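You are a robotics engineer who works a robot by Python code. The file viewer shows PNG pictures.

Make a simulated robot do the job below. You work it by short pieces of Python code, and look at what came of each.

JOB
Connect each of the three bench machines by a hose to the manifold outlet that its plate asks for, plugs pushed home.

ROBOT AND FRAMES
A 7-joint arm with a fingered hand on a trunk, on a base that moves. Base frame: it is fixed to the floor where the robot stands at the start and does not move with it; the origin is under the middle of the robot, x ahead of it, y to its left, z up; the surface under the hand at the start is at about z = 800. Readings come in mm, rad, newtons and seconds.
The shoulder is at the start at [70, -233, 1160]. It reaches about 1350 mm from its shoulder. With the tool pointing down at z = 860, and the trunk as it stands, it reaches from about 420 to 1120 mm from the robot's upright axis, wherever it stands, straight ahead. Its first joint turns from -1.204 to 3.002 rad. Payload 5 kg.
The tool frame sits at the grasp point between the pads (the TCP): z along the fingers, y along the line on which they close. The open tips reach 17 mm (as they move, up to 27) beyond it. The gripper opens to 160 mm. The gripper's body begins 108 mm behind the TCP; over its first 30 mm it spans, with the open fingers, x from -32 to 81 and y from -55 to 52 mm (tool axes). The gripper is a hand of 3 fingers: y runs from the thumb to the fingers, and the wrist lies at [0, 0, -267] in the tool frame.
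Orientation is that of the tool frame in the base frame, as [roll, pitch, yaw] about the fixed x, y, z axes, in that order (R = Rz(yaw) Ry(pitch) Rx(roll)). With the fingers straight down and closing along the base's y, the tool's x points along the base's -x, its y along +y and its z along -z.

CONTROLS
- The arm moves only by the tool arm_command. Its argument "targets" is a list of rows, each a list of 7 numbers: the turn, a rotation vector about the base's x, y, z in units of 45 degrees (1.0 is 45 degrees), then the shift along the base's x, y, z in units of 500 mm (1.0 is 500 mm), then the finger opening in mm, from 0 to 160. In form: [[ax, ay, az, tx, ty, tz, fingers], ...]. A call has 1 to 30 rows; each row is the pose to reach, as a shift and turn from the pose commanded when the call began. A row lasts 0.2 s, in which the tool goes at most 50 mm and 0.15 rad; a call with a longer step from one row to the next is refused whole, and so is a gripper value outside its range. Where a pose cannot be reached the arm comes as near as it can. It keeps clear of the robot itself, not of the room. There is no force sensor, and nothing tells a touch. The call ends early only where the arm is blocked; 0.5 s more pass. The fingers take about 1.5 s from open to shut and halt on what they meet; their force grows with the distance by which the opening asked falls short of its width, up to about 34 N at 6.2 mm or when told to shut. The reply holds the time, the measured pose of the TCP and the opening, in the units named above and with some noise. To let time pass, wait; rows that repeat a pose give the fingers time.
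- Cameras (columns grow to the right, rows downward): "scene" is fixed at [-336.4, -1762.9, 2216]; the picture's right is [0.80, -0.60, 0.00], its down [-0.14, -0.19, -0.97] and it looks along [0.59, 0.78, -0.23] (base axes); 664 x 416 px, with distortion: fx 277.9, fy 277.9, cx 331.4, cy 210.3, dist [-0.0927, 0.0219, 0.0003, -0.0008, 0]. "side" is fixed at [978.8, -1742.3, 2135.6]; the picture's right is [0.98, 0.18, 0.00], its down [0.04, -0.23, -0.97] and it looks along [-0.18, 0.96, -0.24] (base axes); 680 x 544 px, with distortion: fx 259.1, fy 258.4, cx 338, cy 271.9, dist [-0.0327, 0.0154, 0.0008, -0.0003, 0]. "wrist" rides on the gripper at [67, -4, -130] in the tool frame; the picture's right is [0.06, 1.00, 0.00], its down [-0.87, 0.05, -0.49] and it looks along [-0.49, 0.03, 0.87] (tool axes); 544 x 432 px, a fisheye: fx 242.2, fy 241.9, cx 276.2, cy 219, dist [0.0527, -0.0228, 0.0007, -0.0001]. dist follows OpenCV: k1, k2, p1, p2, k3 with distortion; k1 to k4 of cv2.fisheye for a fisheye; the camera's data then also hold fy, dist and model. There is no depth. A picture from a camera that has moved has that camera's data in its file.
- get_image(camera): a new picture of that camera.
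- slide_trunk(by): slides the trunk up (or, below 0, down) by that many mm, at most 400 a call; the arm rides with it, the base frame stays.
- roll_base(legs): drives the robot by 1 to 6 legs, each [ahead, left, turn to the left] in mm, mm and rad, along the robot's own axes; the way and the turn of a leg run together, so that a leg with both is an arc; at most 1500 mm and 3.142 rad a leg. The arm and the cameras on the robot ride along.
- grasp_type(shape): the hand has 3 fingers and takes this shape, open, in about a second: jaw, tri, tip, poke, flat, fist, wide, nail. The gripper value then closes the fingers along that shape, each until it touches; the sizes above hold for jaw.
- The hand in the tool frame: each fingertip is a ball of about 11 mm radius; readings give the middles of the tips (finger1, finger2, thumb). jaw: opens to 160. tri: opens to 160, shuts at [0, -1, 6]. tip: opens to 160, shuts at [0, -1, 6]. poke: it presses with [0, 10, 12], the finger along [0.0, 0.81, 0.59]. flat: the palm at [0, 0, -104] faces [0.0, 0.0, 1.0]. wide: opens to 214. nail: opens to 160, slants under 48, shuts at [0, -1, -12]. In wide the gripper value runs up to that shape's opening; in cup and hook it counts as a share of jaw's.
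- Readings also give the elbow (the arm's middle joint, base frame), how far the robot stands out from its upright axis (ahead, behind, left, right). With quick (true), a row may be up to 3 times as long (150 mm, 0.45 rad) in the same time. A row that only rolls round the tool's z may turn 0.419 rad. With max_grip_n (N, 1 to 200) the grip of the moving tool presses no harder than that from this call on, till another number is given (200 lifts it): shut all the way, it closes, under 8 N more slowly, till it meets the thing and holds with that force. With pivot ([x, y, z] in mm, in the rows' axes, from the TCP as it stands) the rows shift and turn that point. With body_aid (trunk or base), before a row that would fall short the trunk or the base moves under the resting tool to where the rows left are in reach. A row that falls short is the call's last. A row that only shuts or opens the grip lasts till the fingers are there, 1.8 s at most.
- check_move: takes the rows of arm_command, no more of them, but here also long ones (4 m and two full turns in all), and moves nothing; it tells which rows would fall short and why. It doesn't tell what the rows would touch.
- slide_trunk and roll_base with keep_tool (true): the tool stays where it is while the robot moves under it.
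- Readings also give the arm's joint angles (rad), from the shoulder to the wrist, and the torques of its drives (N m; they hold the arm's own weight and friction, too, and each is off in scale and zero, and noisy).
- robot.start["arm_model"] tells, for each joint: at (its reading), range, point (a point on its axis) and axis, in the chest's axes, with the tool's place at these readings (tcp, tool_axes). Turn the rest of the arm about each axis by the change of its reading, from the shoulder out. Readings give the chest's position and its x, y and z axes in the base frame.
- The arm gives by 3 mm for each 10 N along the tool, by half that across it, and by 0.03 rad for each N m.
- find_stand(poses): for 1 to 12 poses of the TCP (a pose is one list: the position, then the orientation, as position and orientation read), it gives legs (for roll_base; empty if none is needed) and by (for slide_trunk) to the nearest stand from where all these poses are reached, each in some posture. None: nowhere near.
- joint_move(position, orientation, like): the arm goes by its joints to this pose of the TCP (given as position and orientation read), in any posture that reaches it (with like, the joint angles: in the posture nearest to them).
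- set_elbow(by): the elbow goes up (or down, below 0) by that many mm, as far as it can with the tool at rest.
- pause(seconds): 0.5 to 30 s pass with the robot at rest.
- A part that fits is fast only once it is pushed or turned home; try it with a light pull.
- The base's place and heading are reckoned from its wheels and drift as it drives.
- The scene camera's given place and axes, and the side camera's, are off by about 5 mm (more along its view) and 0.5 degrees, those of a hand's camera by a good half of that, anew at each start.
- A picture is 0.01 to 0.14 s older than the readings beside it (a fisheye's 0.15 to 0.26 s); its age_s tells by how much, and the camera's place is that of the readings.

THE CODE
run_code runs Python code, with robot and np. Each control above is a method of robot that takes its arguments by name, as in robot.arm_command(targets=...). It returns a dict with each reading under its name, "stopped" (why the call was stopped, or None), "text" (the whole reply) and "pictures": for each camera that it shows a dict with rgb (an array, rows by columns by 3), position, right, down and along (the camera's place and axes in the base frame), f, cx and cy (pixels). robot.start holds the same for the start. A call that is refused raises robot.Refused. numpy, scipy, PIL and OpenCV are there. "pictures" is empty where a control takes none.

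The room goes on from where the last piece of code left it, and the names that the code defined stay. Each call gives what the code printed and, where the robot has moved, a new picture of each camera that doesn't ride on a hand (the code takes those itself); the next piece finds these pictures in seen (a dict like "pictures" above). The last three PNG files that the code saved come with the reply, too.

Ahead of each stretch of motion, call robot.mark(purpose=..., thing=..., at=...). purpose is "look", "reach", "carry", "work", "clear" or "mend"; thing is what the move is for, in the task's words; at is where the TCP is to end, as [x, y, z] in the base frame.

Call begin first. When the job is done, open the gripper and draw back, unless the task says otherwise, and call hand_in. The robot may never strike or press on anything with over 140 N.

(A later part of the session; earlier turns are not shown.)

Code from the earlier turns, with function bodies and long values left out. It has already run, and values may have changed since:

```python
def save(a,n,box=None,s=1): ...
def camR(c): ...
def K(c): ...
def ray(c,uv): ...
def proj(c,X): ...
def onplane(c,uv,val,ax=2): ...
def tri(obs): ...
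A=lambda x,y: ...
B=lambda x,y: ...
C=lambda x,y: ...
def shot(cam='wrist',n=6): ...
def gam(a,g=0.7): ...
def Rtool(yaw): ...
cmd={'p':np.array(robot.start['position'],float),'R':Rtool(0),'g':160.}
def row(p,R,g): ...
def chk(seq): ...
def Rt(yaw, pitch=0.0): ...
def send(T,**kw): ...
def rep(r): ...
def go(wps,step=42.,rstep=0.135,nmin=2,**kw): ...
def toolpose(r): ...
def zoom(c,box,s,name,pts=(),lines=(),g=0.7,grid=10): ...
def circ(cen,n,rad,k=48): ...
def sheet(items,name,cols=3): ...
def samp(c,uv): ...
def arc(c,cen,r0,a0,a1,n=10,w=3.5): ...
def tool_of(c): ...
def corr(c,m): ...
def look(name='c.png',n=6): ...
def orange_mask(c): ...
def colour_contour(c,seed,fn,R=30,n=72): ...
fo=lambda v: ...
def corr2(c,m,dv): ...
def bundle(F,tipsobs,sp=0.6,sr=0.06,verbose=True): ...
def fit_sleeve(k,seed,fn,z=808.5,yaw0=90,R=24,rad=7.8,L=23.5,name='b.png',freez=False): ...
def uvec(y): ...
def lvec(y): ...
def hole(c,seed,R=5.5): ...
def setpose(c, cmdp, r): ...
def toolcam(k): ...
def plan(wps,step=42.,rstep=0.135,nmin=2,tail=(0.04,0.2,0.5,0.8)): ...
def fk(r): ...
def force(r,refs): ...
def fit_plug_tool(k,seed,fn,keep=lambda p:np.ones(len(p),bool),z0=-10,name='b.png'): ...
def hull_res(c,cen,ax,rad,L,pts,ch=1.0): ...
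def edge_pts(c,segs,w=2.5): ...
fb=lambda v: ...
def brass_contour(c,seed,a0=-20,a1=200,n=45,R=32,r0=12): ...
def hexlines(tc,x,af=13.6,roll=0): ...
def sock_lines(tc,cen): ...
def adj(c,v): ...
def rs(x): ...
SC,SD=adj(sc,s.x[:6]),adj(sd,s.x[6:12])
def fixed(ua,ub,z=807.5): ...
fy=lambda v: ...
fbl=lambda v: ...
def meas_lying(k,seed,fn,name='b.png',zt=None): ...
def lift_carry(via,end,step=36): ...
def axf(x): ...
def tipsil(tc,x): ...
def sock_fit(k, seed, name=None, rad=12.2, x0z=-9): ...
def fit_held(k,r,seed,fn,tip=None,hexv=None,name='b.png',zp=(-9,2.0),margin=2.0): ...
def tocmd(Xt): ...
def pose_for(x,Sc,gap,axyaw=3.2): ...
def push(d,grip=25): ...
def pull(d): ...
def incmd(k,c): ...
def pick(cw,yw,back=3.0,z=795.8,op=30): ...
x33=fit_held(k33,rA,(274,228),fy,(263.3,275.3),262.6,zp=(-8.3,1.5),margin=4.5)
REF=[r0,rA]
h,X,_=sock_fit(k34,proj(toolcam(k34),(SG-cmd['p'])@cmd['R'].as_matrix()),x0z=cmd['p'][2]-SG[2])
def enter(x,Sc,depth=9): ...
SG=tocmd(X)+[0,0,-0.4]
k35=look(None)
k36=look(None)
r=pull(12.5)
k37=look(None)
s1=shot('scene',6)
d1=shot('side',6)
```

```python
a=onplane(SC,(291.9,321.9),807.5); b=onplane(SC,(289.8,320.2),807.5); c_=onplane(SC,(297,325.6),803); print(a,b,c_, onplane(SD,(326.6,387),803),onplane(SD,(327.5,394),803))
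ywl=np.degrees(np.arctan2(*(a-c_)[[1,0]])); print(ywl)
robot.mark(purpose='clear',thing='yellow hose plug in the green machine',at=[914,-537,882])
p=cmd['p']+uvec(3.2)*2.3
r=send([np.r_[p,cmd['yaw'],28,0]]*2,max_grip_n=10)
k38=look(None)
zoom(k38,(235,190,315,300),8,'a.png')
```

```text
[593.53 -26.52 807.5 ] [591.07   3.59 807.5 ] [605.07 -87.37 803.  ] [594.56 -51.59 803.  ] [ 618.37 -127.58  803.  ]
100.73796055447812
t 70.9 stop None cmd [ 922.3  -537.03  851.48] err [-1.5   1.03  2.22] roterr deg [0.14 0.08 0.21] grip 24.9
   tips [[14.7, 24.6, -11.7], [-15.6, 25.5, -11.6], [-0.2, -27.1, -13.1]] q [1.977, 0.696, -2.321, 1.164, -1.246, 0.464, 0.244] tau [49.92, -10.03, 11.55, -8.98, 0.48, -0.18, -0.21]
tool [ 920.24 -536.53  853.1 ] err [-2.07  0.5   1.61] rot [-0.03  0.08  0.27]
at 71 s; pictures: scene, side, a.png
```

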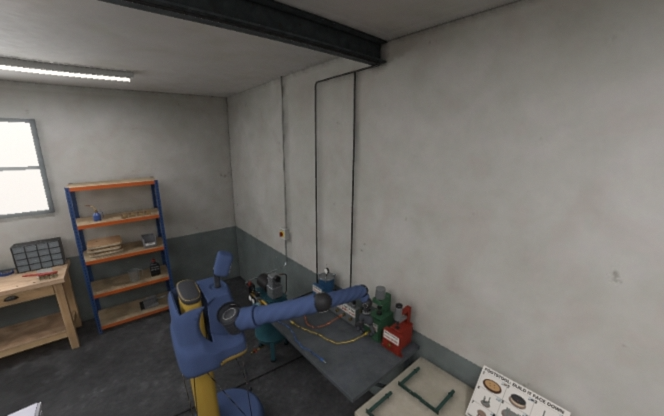

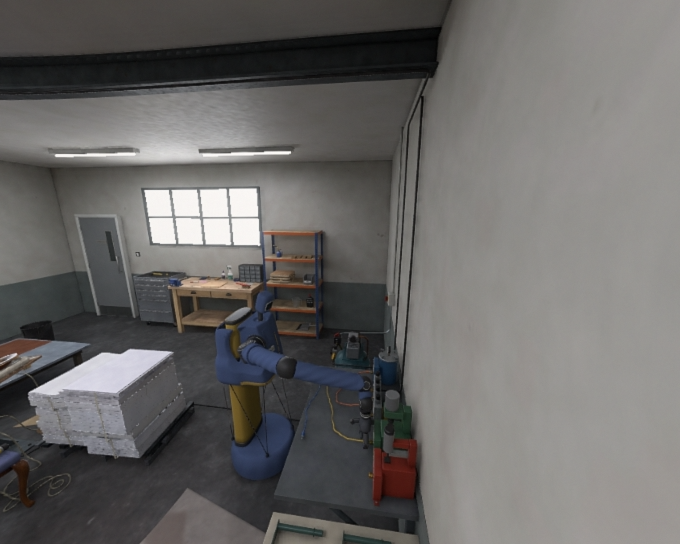

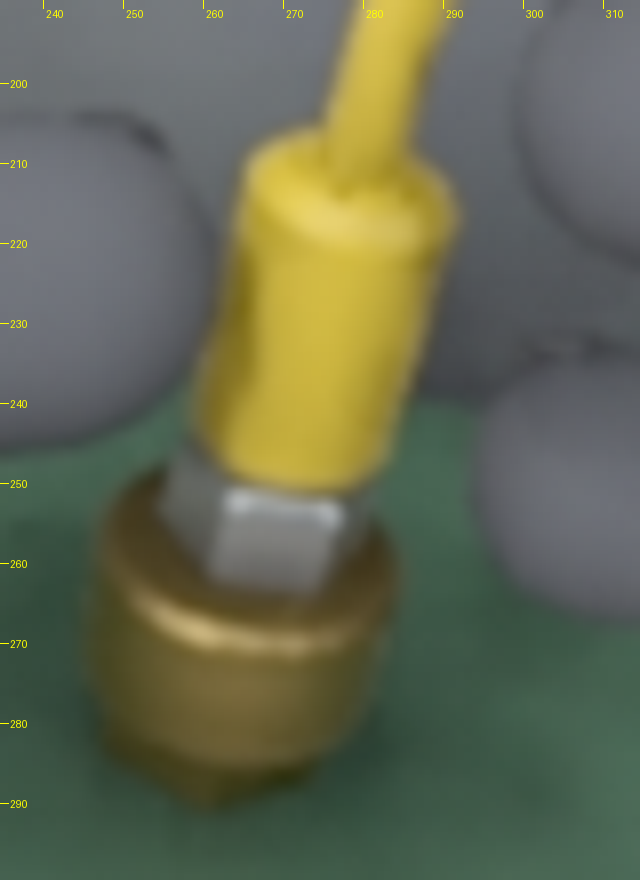

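```python
robot.mark(purpose='reach',thing='free plug of the yellow hose',at=[594,-30,799])
p0=cmd['p'].copy()
r=go([(p0+[-8,0,30],cmd['yaw'],28),(p0+[-70,45,58],18,30),((622,-75,862),90,30),((594,-30,828),99,30)],step=46)
free_r=r
k39=look()
```

```text
t 75.6 stop None cmd [594. -30. 828.] err [-3.  -0.1  0.8] roterr deg [-0.01  0.03 -0.3 ] grip 30.0
   tips [[15.0, 25.3, -12.3], [-15.5, 26.1, -11.0], [-0.2, -27.1, -13.1]] q [2.037, 0.375, -2.073, 2.171, -1.073, 0.182, 0.007] tau [40.53, 0.46, 11.97, -4.52, 0.52, -0.11, -0.06]
tool [590.71 -30.13 828.39] err [-3.29 -0.13  0.39] rot [-0.01  0.03 -0.19]
at 76 s; pictures: scene, side, c.png
```

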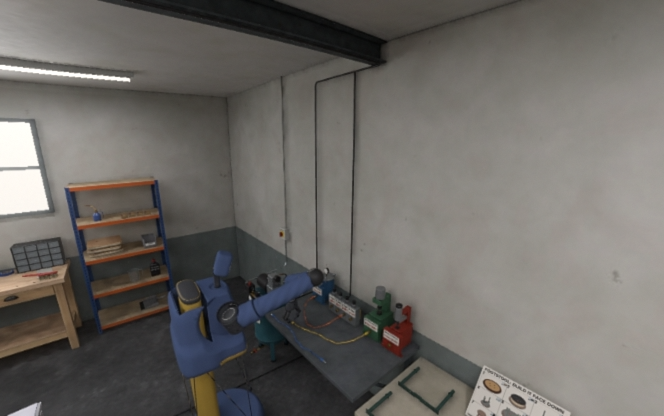

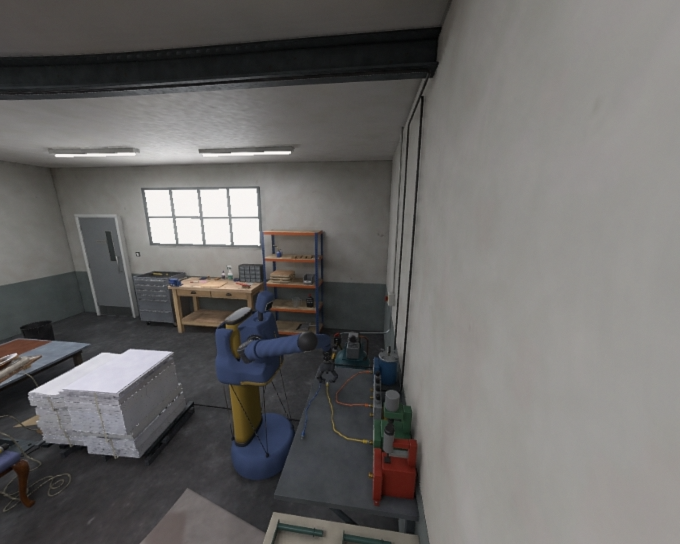

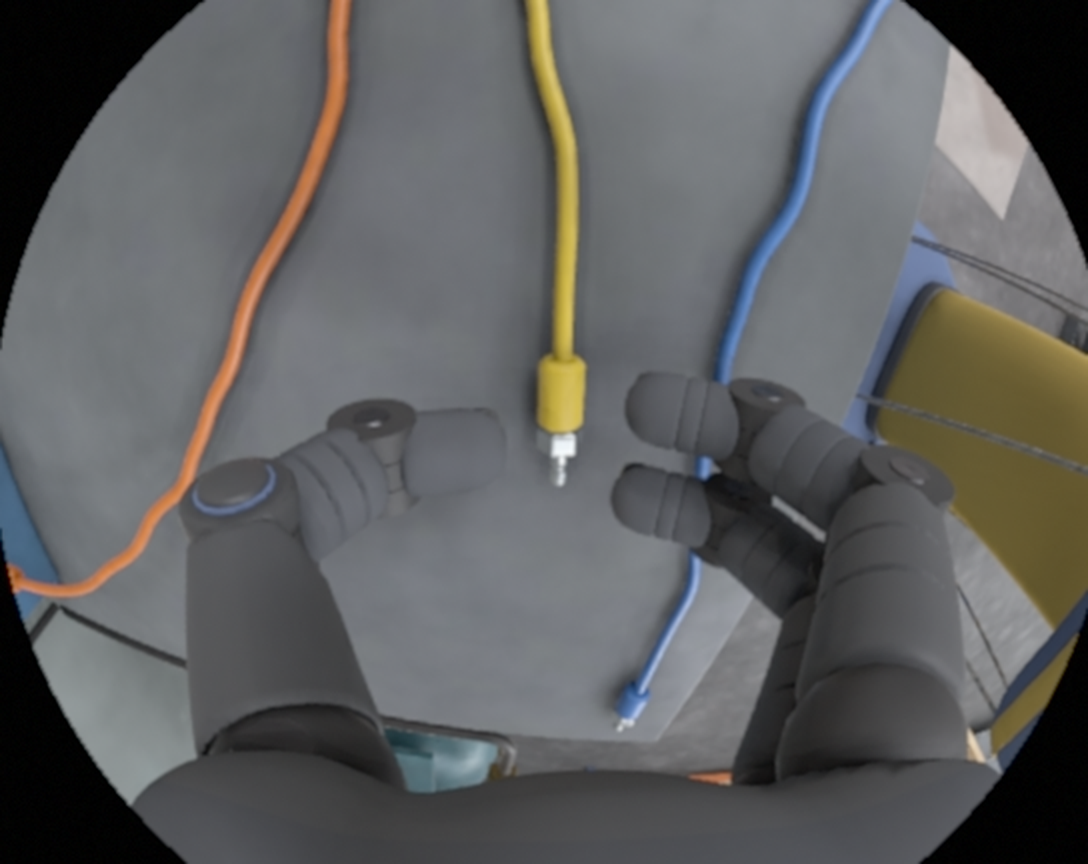

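```python
cw,yw=meas_lying(k39,(280.5,196),fy)
q39=incmd(k39,cmd); print('blue left',onplane(q39,(316.5,350),807.3))
assert abs(yw-cmd['yaw'])<10 and np.linalg.norm((cw-cmd['p'])[:2])<15
r=pick(cw,yw,back=3.3,op=26); print(force(r,[free_r]))
ok=7.5<r['grip_width']<14
S2=np.array([933.2,-175.4,858.3]); xn=np.array([-4.2,-2,-8.0,np.radians(-6),0])
pre,yp=pose_for(xn,S2,20,3.0); print(pre,yp,ok)
if ok:
    robot.mark(purpose='carry',thing='yellow hose plug to the manifold outlet 6 bar DRY',at=[float(v) for v in pre])
    r=lift_carry([((622,-48,846),88,0),(pre-uvec(3)*55+[0,8,4],18,0)],(pre,yp,0))
    rA=robot.pause(seconds=0.5); rep(rA)
k40=look()
zoom(k40,(220,180,350,335),7,'a.png')
```

```text
in tool [ 3.9  -0.98 20.7 ] dyaw 2.3015088125577297 r 7.498117936364423 L 23.691751962460824 res 0.06991980970228917 -> cmd frame [595.58 -33.7  807.3 ] 101.30150881255771
blue left [508.97 144.75 807.3 ]
t 77.9 stop None cmd [594.95 -37.19 795.8 ] err [-2.55 -0.21  3.1 ] roterr deg [ 0.04  0.1  -0.08] grip 12.3
   tips [[14.4, 13.5, -12.4], [-14.0, 16.4, -12.4], [-0.3, -20.1, -14.4]] q [2.004, 0.375, -2.11, 2.164, -1.049, 0.136, -0.051] tau [38.04, -1.16, 9.28, -4.22, 0.12, -0.46, -0.14]
[ 1.65 -0.82 -6.38]
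[ 871.32 -177.09  850.3 ] 9.0 True
t 82.2 stop None cmd [ 871.32 -177.09  850.3 ] err [-1.72 -0.11  0.9 ] roterr deg [-0.01 -0.12 -0.09] grip 8.6
   tips [[14.4, 13.5, -12.4], [-14.7, 14.3, -11.3], [0.0, -16.7, -11.9]] q [1.953, 0.461, -2.115, 1.525, -1.218, 0.349, 0.876] tau [51.65, -4.87, 15.79, -6.68, 0.26, -0.4, 0.61]
t 82.7 stop None cmd [ 871.32 -177.09  850.3 ] err [-1.72 -0.21  1.1 ] roterr deg [-0.02 -0.    0.03] grip 8.6
   tips [[14.4, 13.5, -12.4], [-14.7, 14.3, -11.3], [0.0, -16.7, -11.9]] q [1.955, 0.461, -2.115, 1.524, -1.22, 0.353, 0.874] tau [50.75, -3.45, 13.5, -6.63, 0.13, -0.09, 0.26]
tool [ 870.63 -177.64  850.78] err [-0.69 -0.55  0.48] rot [-0.07 -0.    0.09]
at 83 s; pictures: scene, side, b.png, c.png, a.png
```

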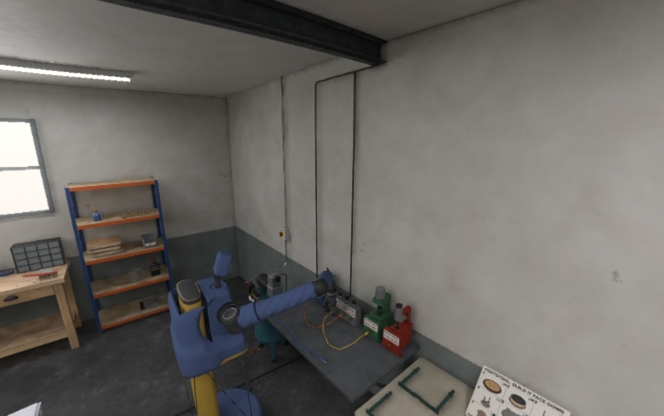

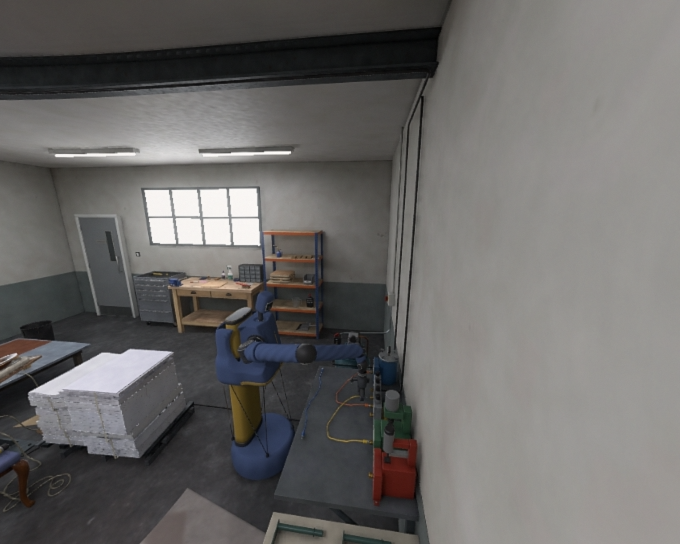

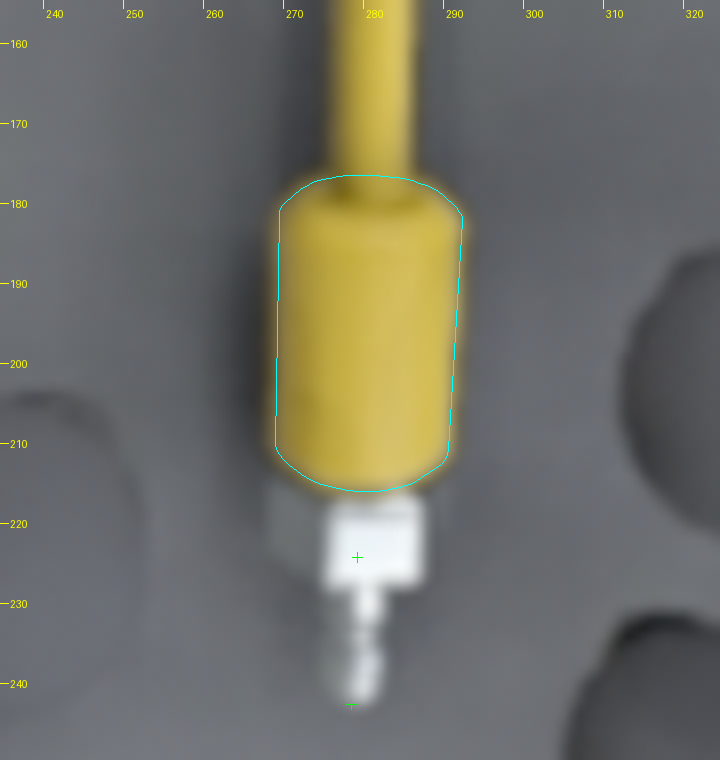

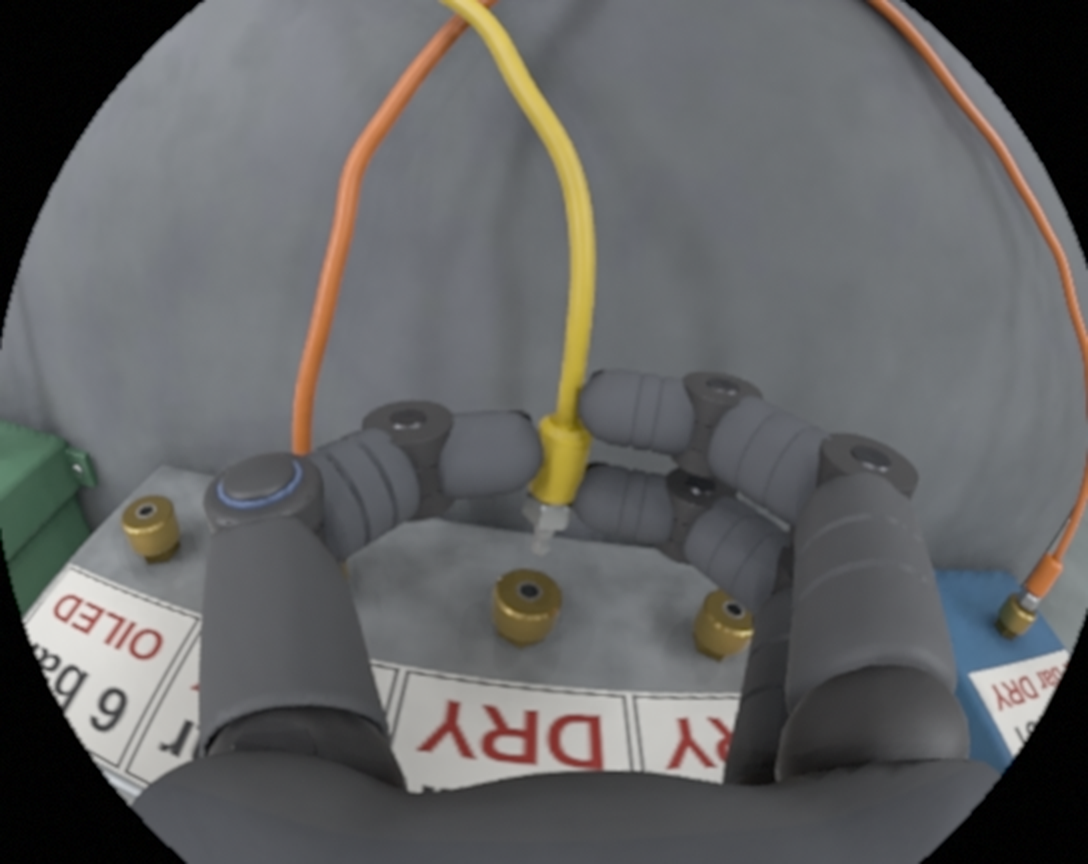

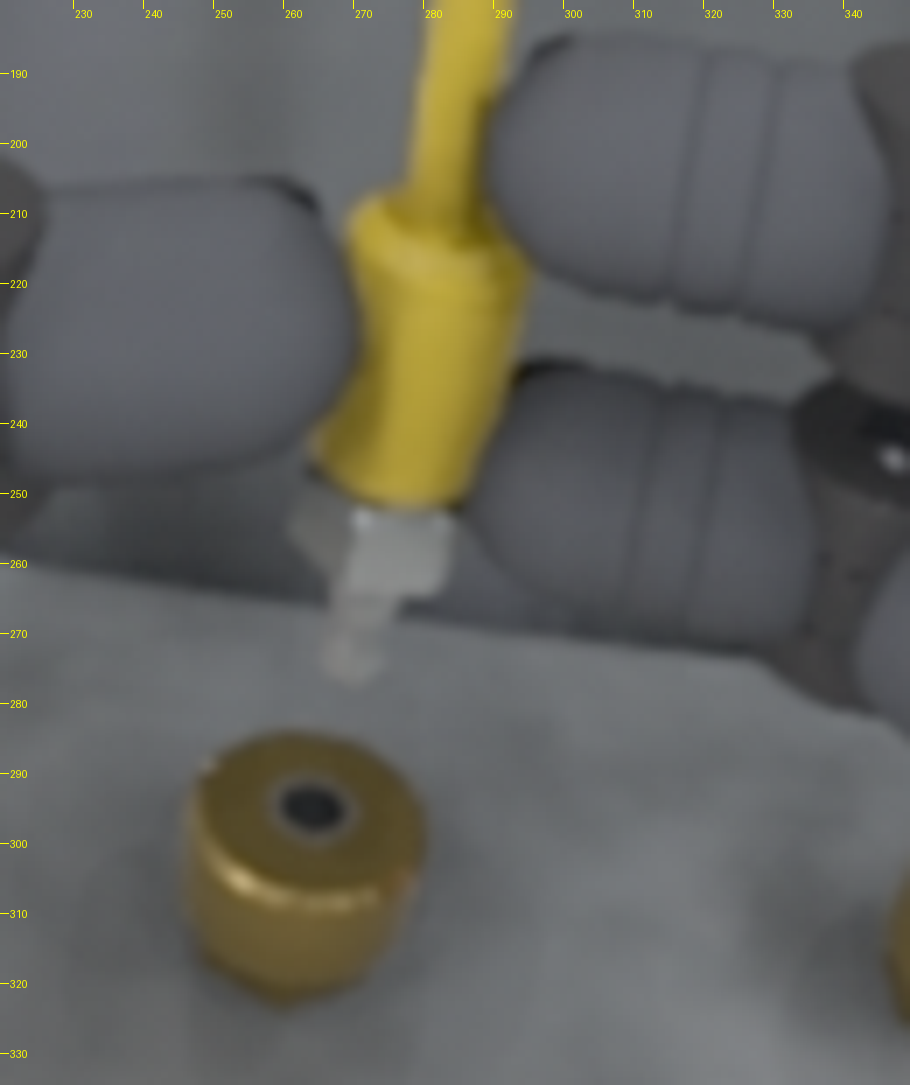

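```python
x40=fit_held(k40,rA,(280,231),fy,(269.6,277.6),264.8,zp=(-8.3,1.5),margin=3.5)
h,X,rad=sock_fit(k40,(264.2,295),x0z=cmd['p'][2]-858.2)
S2=tocmd(X); print(S2)
q40=incmd(k40,cmd); h4=hole(k40,(73,255.5),4); S4=onplane(q40,h4,858.2); print('m4',S4)
p,yw=pose_for(x40,S2,5,3.0); print(p-cmd['p'],yw)
assert abs(yw-cmd['yaw'])<3 and abs(p[2]-cmd['p'][2])<2
robot.mark(purpose='work',thing='yellow hose plug into the outlet 6 bar DRY',at=[float(v) for v in p+uvec(3)*20])
r0=go([(p,yw,0)],step=10)
rA=robot.pause(seconds=0.5); REF=[r0,rA]
k41=look(None)
zoom(k41,(235,190,315,315),8,'a.png')
h,X,_=sock_fit(k41,proj(toolcam(k41),(S2-cmd['p'])@cmd['R'].as_matrix()),x0z=cmd['p'][2]-S2[2]); print(tocmd(X))
```

```text
sleeve centre [-4.26 -1.29 -8.55] yaw -6.0732915761854915 nose up -0.7508291912371261 tip [-41.55  -5.25  -8.06] res 0.15 [ 0.01 -0.16  1.07]
hole [264.33 295.06] at z -7.900000000000091 [-61.06  -7.79  -7.9 ] radius there [12.11 -0.69 -0.41] res 0.26
[ 932.84 -175.23  858.2 ]
m4 [ 940.97 -337.15  858.2 ]
[14.67  0.23 -0.16] 9.073291576185492
t 83.5 stop None cmd [ 885.99 -176.86  850.14] err [-1.79 -0.14  0.46] roterr deg [0.02 0.12 0.01] grip 8.7
   tips [[14.4, 13.5, -12.4], [-14.7, 14.3, -11.3], [0.0, -16.7, -11.9]] q [1.946, 0.443, -2.119, 1.477, -1.223, 0.365, 0.846] tau [52.56, -1.36, 14.5, -7.09, 0.56, -0.26, 0.15]
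tool [ 884.06 -177.55  851.31] err [-1.93 -0.69  1.16] rot [ 0.01 -0.09 -0.07]
hole [267.97 281.28] at z -8.05517856010249 [-46.84  -5.85  -8.06] radius there [12.13 -0.49 -1.24] res 0.35
[ 933.16 -175.25  858.2 ]
at 84 s; pictures: scene, side, b.png, a.png
```

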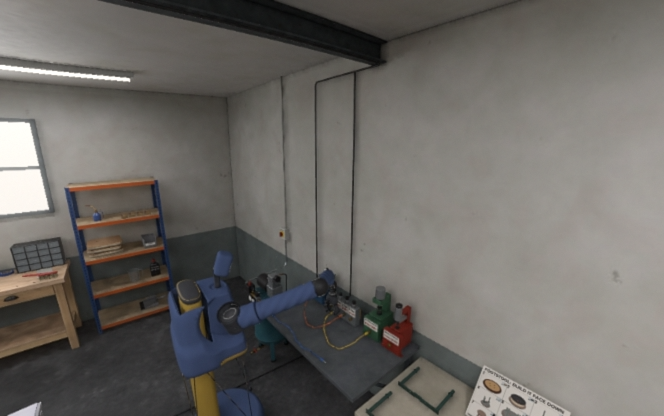

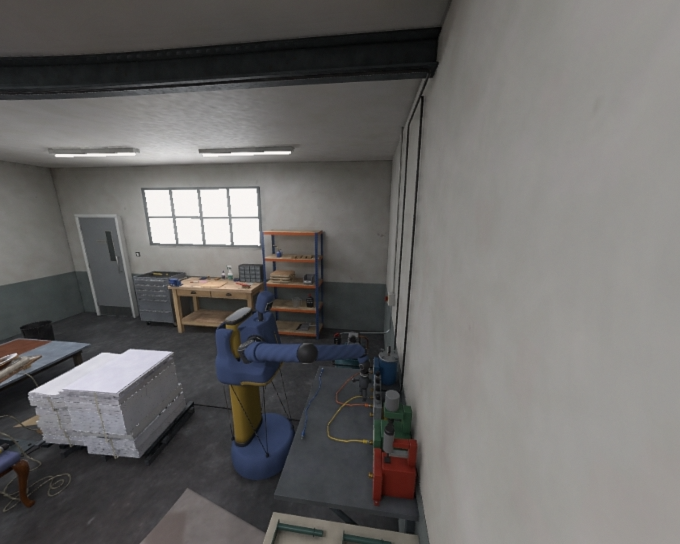

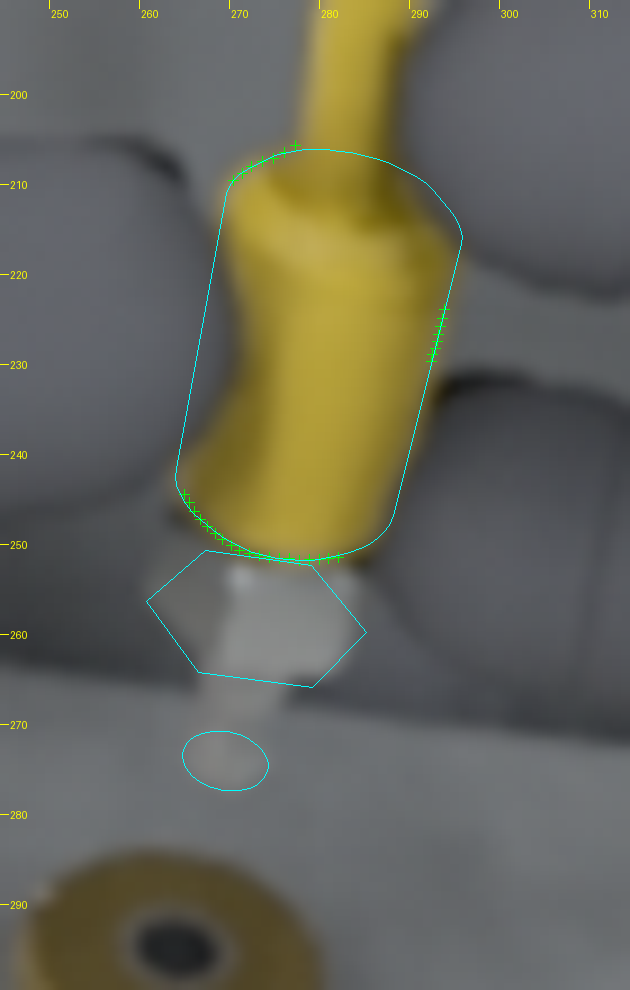

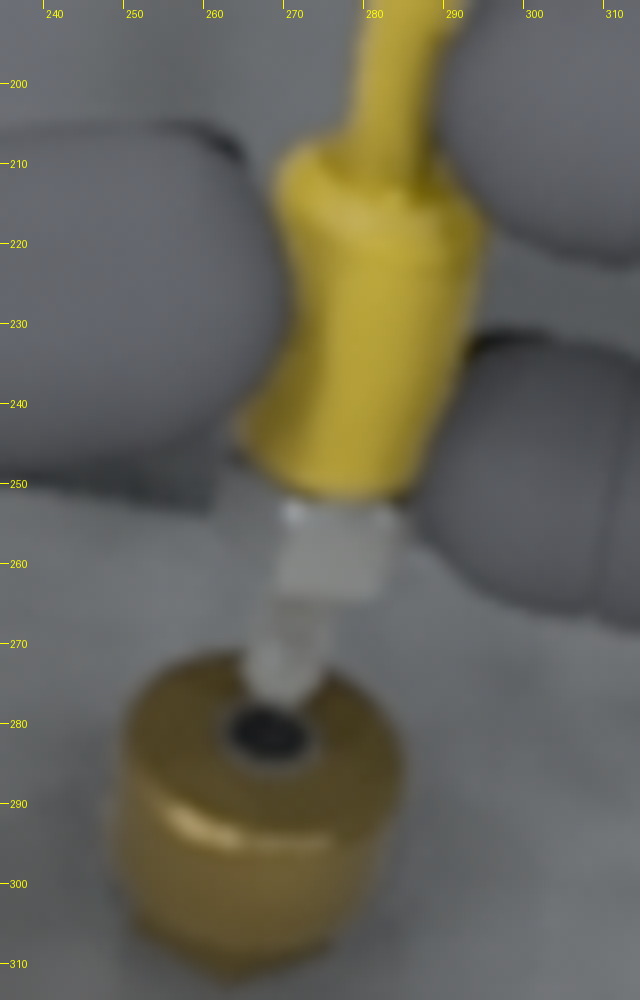

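```python
S2=tocmd(X)
r=enter(x40,S2); f=force(r,REF); print(f)
k42=look(None); k43=k42
if f[0]<8 and r['position'][0]-cmd['p'][0]>-5:
    r=push(15.5); print(force(r,REF)); k43=look(None)
sheet([(k42,(235,180,325,310),6),(k43,(235,180,325,310),6)],'a.png',2)
```

```text
t 85.7 stop None cmd [ 900.3  -176.13  850.14] err [-4.    0.53  0.06] roterr deg [0.03 0.01 0.01] grip 7.8
   tips [[14.4, 13.5, -12.4], [-14.7, 14.3, -11.3], [0.2, -16.9, -14.0]] q [1.937, 0.424, -2.122, 1.433, -1.225, 0.375, 0.824] tau [55.09, -3.37, 13.66, -8.7, 1.24, -1.2, 0.1]
[ 4.28 -0.35  0.58]
tool [ 897.75 -176.14  851.46] err [-2.55 -0.01  1.32] rot [ 0.   -0.06  0.03]
t 87.1 stop None cmd [ 915.77 -175.26  850.14] err [-9.77  1.06  0.06] roterr deg [ 0.05 -0.11  0.07] grip 6.2
   tips [[14.5, 12.3, -11.9], [-14.7, 14.3, -11.3], [0.9, -16.7, -13.5]] q [1.929, 0.408, -2.126, 1.395, -1.227, 0.386, 0.799] tau [59.71, -0.78, 15.32, -19.87, 6.45, -6.28, 0.03]
[29.87  0.61 -2.55]
tool [ 906.49 -175.83  850.03] err [-9.28 -0.57 -0.12] rot [-0.12 -0.14  0.2 ]
at 87 s; pictures: scene, side, a.png
```

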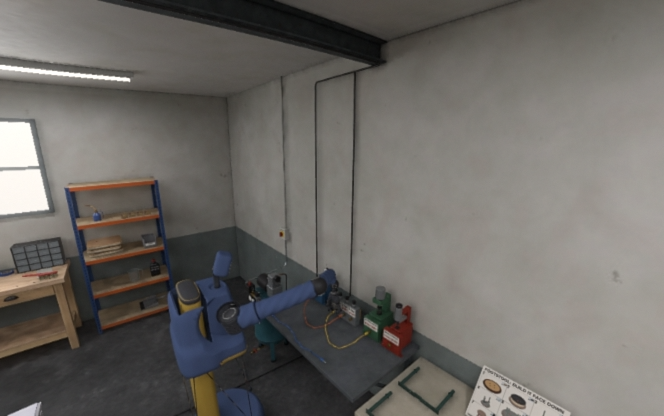

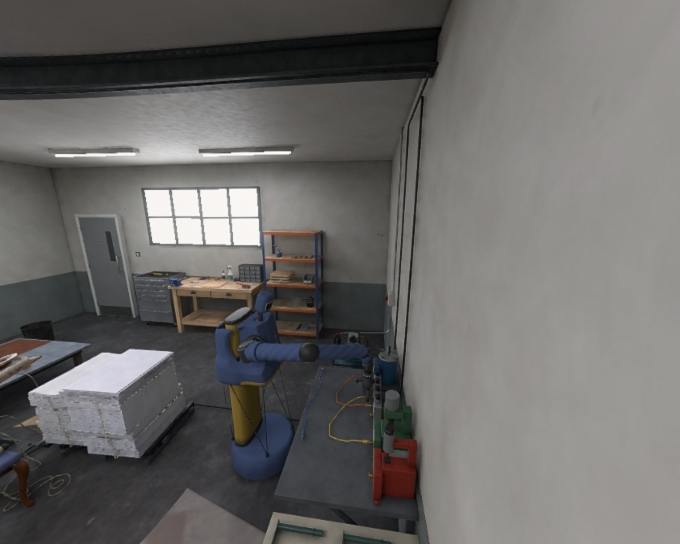

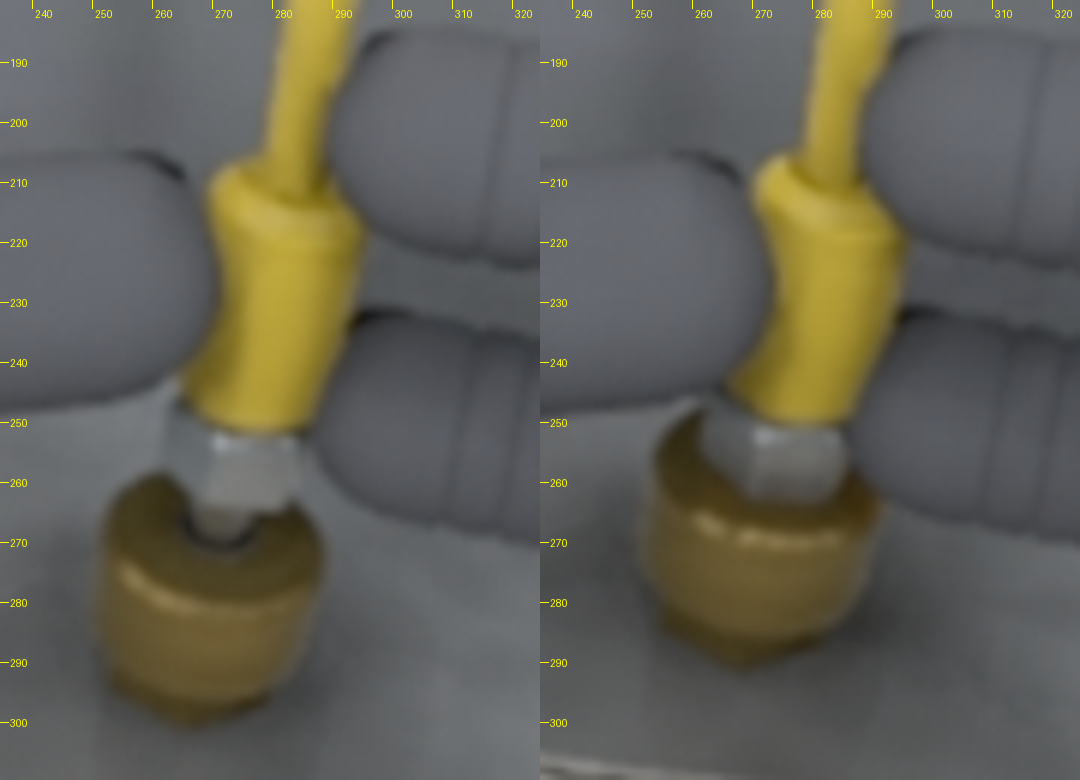

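```python
r=pull(12.8); f=force(r,REF); print(f)
k44=look(None); k45=k44
if f[0]<-7:
    robot.mark(purpose='clear',thing='yellow hose plug in the outlet 6 bar DRY',at=[898,-176,885])
    p=cmd['p']+uvec(3.2)*(-f[0]/3.6)
    r=send([np.r_[p,cmd['yaw'],24,0]]*2,max_grip_n=10); k45=look(None)
sheet([(k44,(235,180,325,310),6),(k45,(235,180,325,310),6)],'a.png',2)
```

```text
t 88.3 stop None cmd [ 902.99 -175.98  850.14] err [1.51 1.08 0.06] roterr deg [ 0.04 -0.05  0.19] grip 5.3
   tips [[15.2, 10.2, -12.2], [-14.7, 14.3, -11.3], [0.9, -16.7, -13.5]] q [1.944, 0.415, -2.135, 1.417, -1.216, 0.389, 0.817] tau [50.41, -1.04, 12.25, -4.26, -1.67, 1.82, 0.15]
[-9.84 -1.65  0.77]
tool [ 904.83 -176.13  852.07] err [ 1.84 -0.15  1.92] rot [ 0.04 -0.14  0.06]
t 89.1 stop None cmd [ 905.72 -175.83  850.14] err [-1.32  1.03  0.16] roterr deg [0.02 0.06 0.07] grip 21.2
   tips [[15.1, 23.6, -11.9], [-14.8, 23.0, -11.8], [0.0, -25.2, -13.7]] q [1.941, 0.412, -2.135, 1.414, -1.216, 0.391, 0.817] tau [52.63, -1.17, 13.01, -7.87, 0.62, -0.33, 0.06]
tool [ 903.08 -176.87  849.67] err [-2.64 -1.04 -0.48] rot [-0.05 -0.07  0.02]
at 89 s; pictures: scene, side, a.png
```

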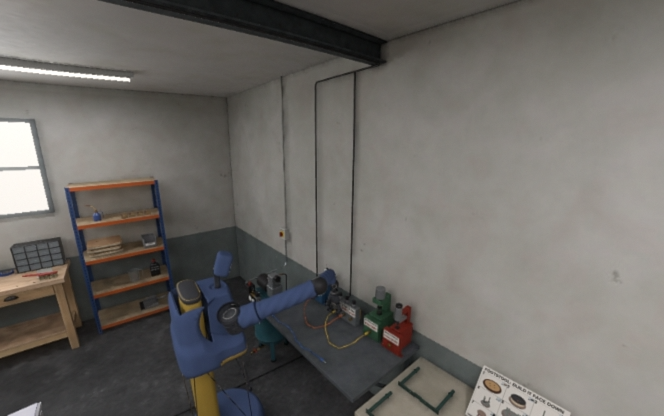

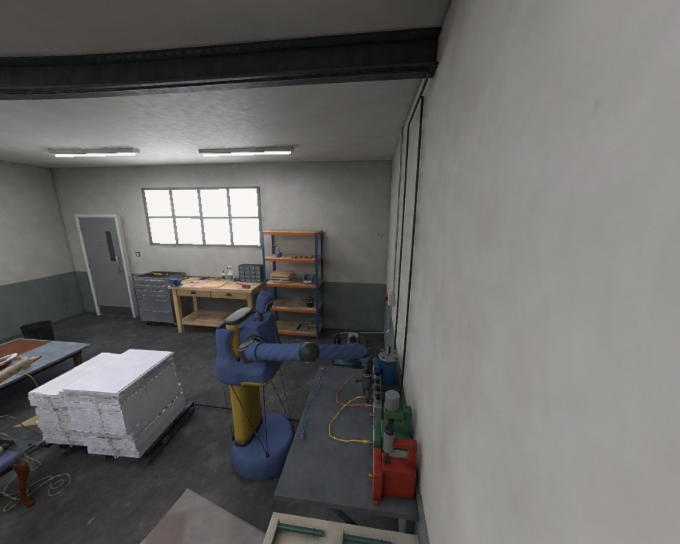

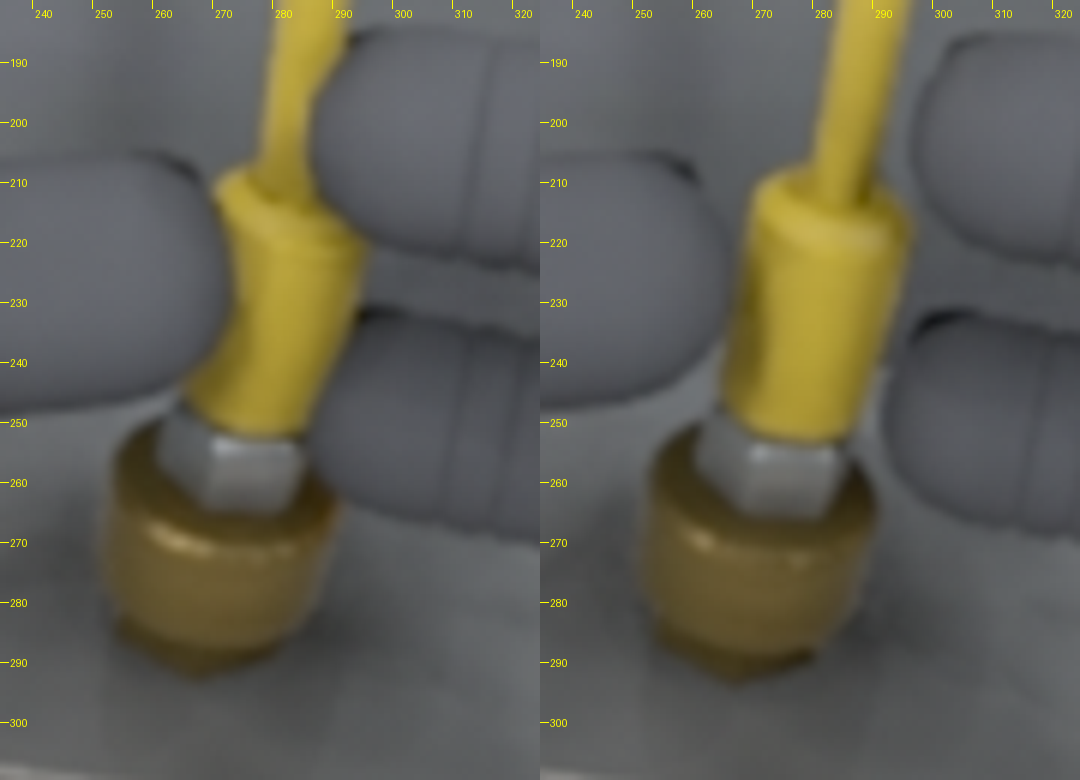

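```python
slv=np.array([895.2,118.9,858.3]); yg=9.3
pg=slv-Rt(yg).as_matrix()@np.array([-4.6,-1.3,-9.8]); print(pg)
robot.mark(purpose='mend',thing='orange hose plug in the glue pot: press it fully home',at=[float(v) for v in pg])
p0=cmd['p'].copy()
r=go([(p0+[-8,0,30],cmd['yaw'],26),(p0+[-35,60,48],yg,30),(pg+[-22,-45,48],yg,30),(pg+[-3,0,26],yg,30)],step=40)
k46=look()
zoom(k46,(235,180,325,300),8,'a.png')
tc=toolcam(k46); print('predicted sleeve px',proj(tc,(slv-cmd['p'])@cmd['R'].as_matrix()))
```

```text
[890.45 119.44 848.5 ]
t 92.0 stop None cmd [887.45 119.44 874.5 ] err [-2.15  1.06  1.2 ] roterr deg [ 0.02  0.06 -0.16] grip 28.5
   tips [[14.8, 25.6, -12.3], [-14.8, 25.6, -11.4], [0.2, -26.9, -12.5]] q [1.93, 0.002, -2.072, 1.222, -1.218, 0.499, 1.061] tau [53.52, 7.77, 11.71, -8.59, 0.33, -0.05, 0.07]
tool [887.41 117.82 876.31] err [-0.04 -1.62  1.81] rot [-0.15 -0.04 -0.18]
predicted sleeve px [277.98 214.18]
at 92 s; pictures: scene, side, c.png, a.png
```

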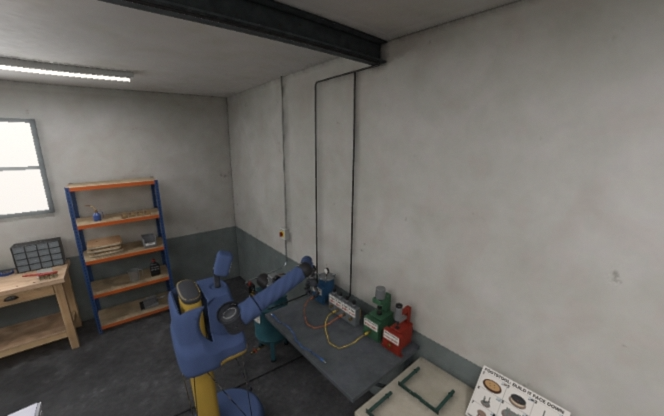

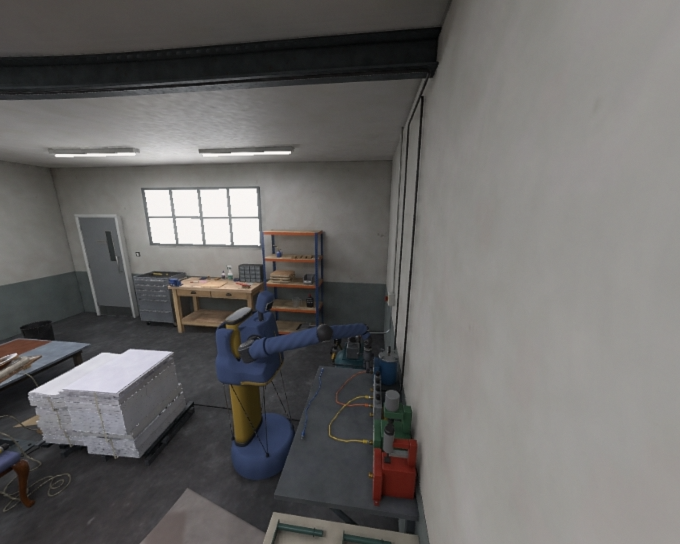

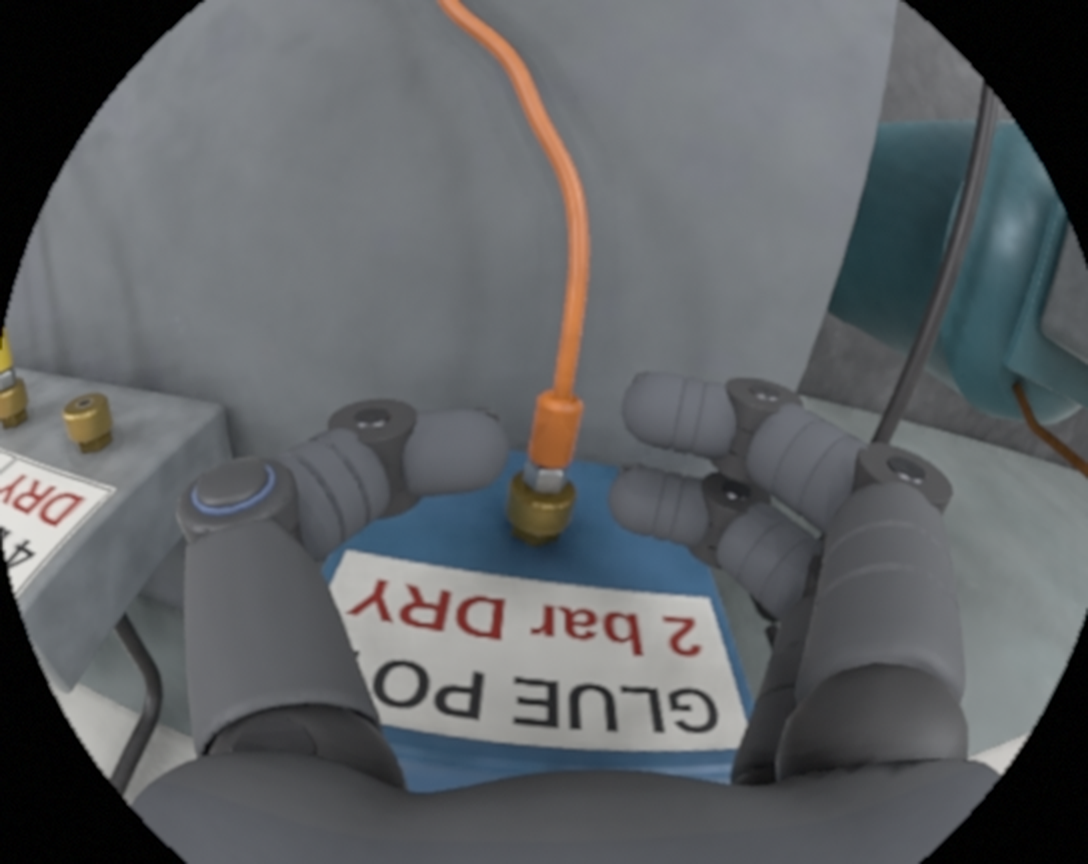

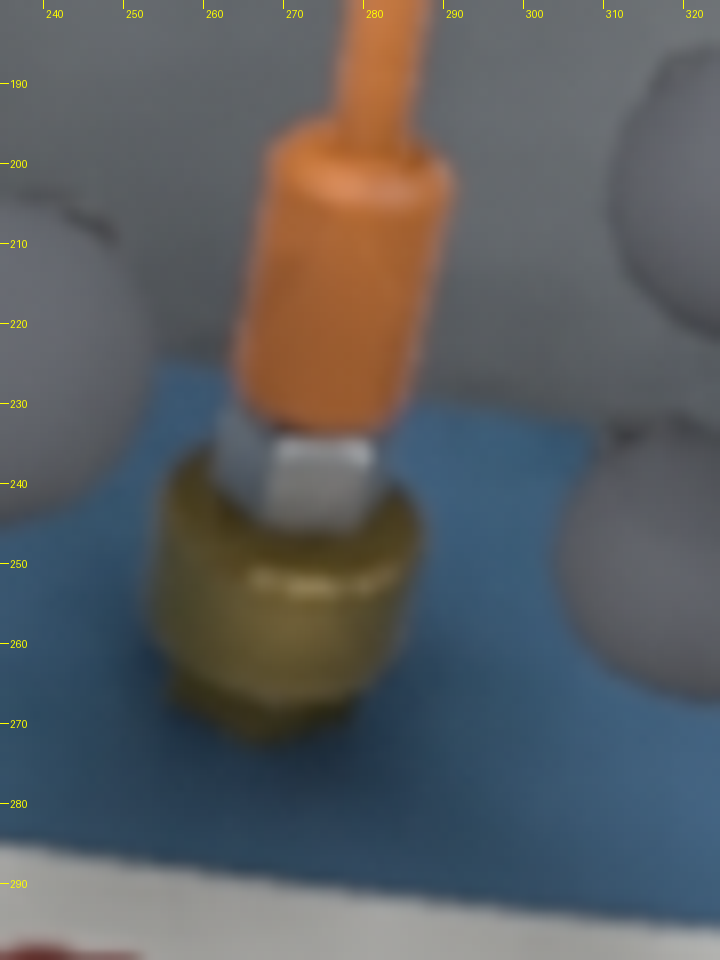

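```python
x46=fit_plug_tool(k46,(277.5,214),fo,name=None,z0=16.2)
sl=onplane(incmd(k46,cmd),proj(toolcam(k46),x46[:3]),858.3); print(sl)
pg=sl-Rt(yg).as_matrix()@np.array([-4.8,-1.3,-9.8]); print(pg)
T=plan([(pg+[-0.5,0,12],yg,30),(pg,yg,30)],step=12,tail=(0.25,0.6))
T=np.vstack([T]+[np.r_[pg,yg,0,0]]*4)
REF=[r]
r=send(T,max_grip_n=15); print(force(r,REF))
k47=look(None)
zoom(k47,(235,180,325,310),6,'a.png')
```

```text
sleeve centre [-7.04 -2.43 14.99] yaw -5.283846925347607 nose up -6.014658348762916 res 0.09370826989900816
[895.42 118.33 858.3 ]
[890.48 118.84 848.5 ]
t 95.0 stop None cmd [890.48 118.84 848.5 ] err [-1.48  0.56  1.3 ] roterr deg [ 0.02  0.06 -0.16] grip 6.1
   tips [[15.1, 8.6, -11.2], [-14.7, 14.0, -11.4], [0.6, -17.6, -13.1]] q [1.897, 0.0, -2.077, 1.213, -1.204, 0.475, 1.061] tau [53.62, 5.75, 8.96, -7.32, 0.47, -0.34, 0.06]
[ 0.97  0.17 -2.07]
tool [889.65 119.08 849.05] err [-0.83  0.24  0.55] rot [ 0.02 -0.04 -0.3 ]
at 95 s; pictures: scene, side, a.png
```

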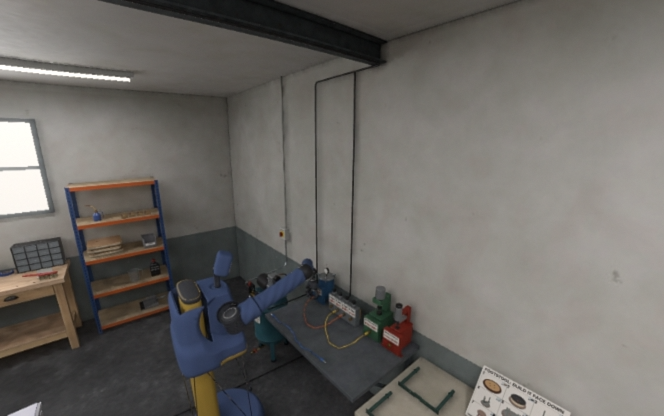

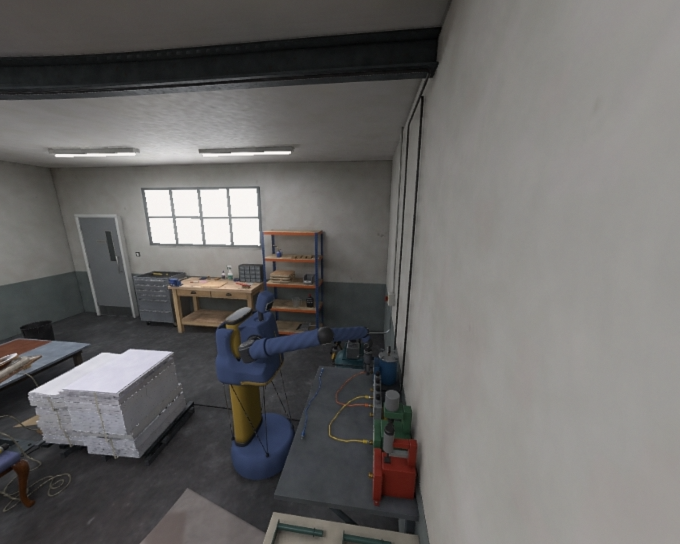

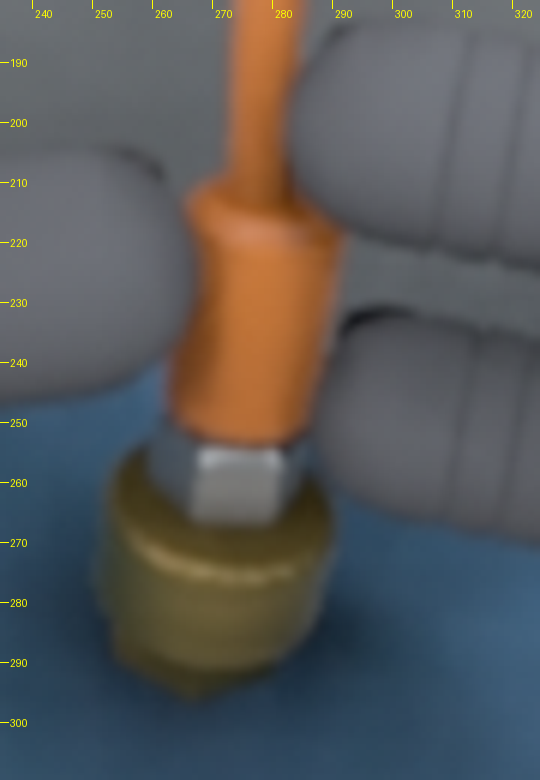

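```python
r=push(10.5); print(force(r,REF))
k48=look(None)
sheet([(k47,(235,180,325,310),6),(k48,(235,180,325,310),6)],'a.png',2)
```

```text
t 96.3 stop None cmd [900.96 119.42 848.5 ] err [-10.76   0.28   2.1 ] roterr deg [ 0.04 -0.05 -0.16] grip 3.7
   tips [[15.4, 7.9, -11.2], [-14.7, 13.2, -12.5], [0.4, -16.0, -14.5]] q [1.892, -0.009, -2.082, 1.192, -1.204, 0.48, 1.049] tau [61.57, 13.48, 9.51, -22.13, 5.31, -7.17, -0.15]
[31.13  4.76 -1.99]
tool [891.52 119.73 850.09] err [-9.44  0.31  1.59] rot [-0.01 -0.25 -0.29]
at 96 s; pictures: scene, side, a.png
```

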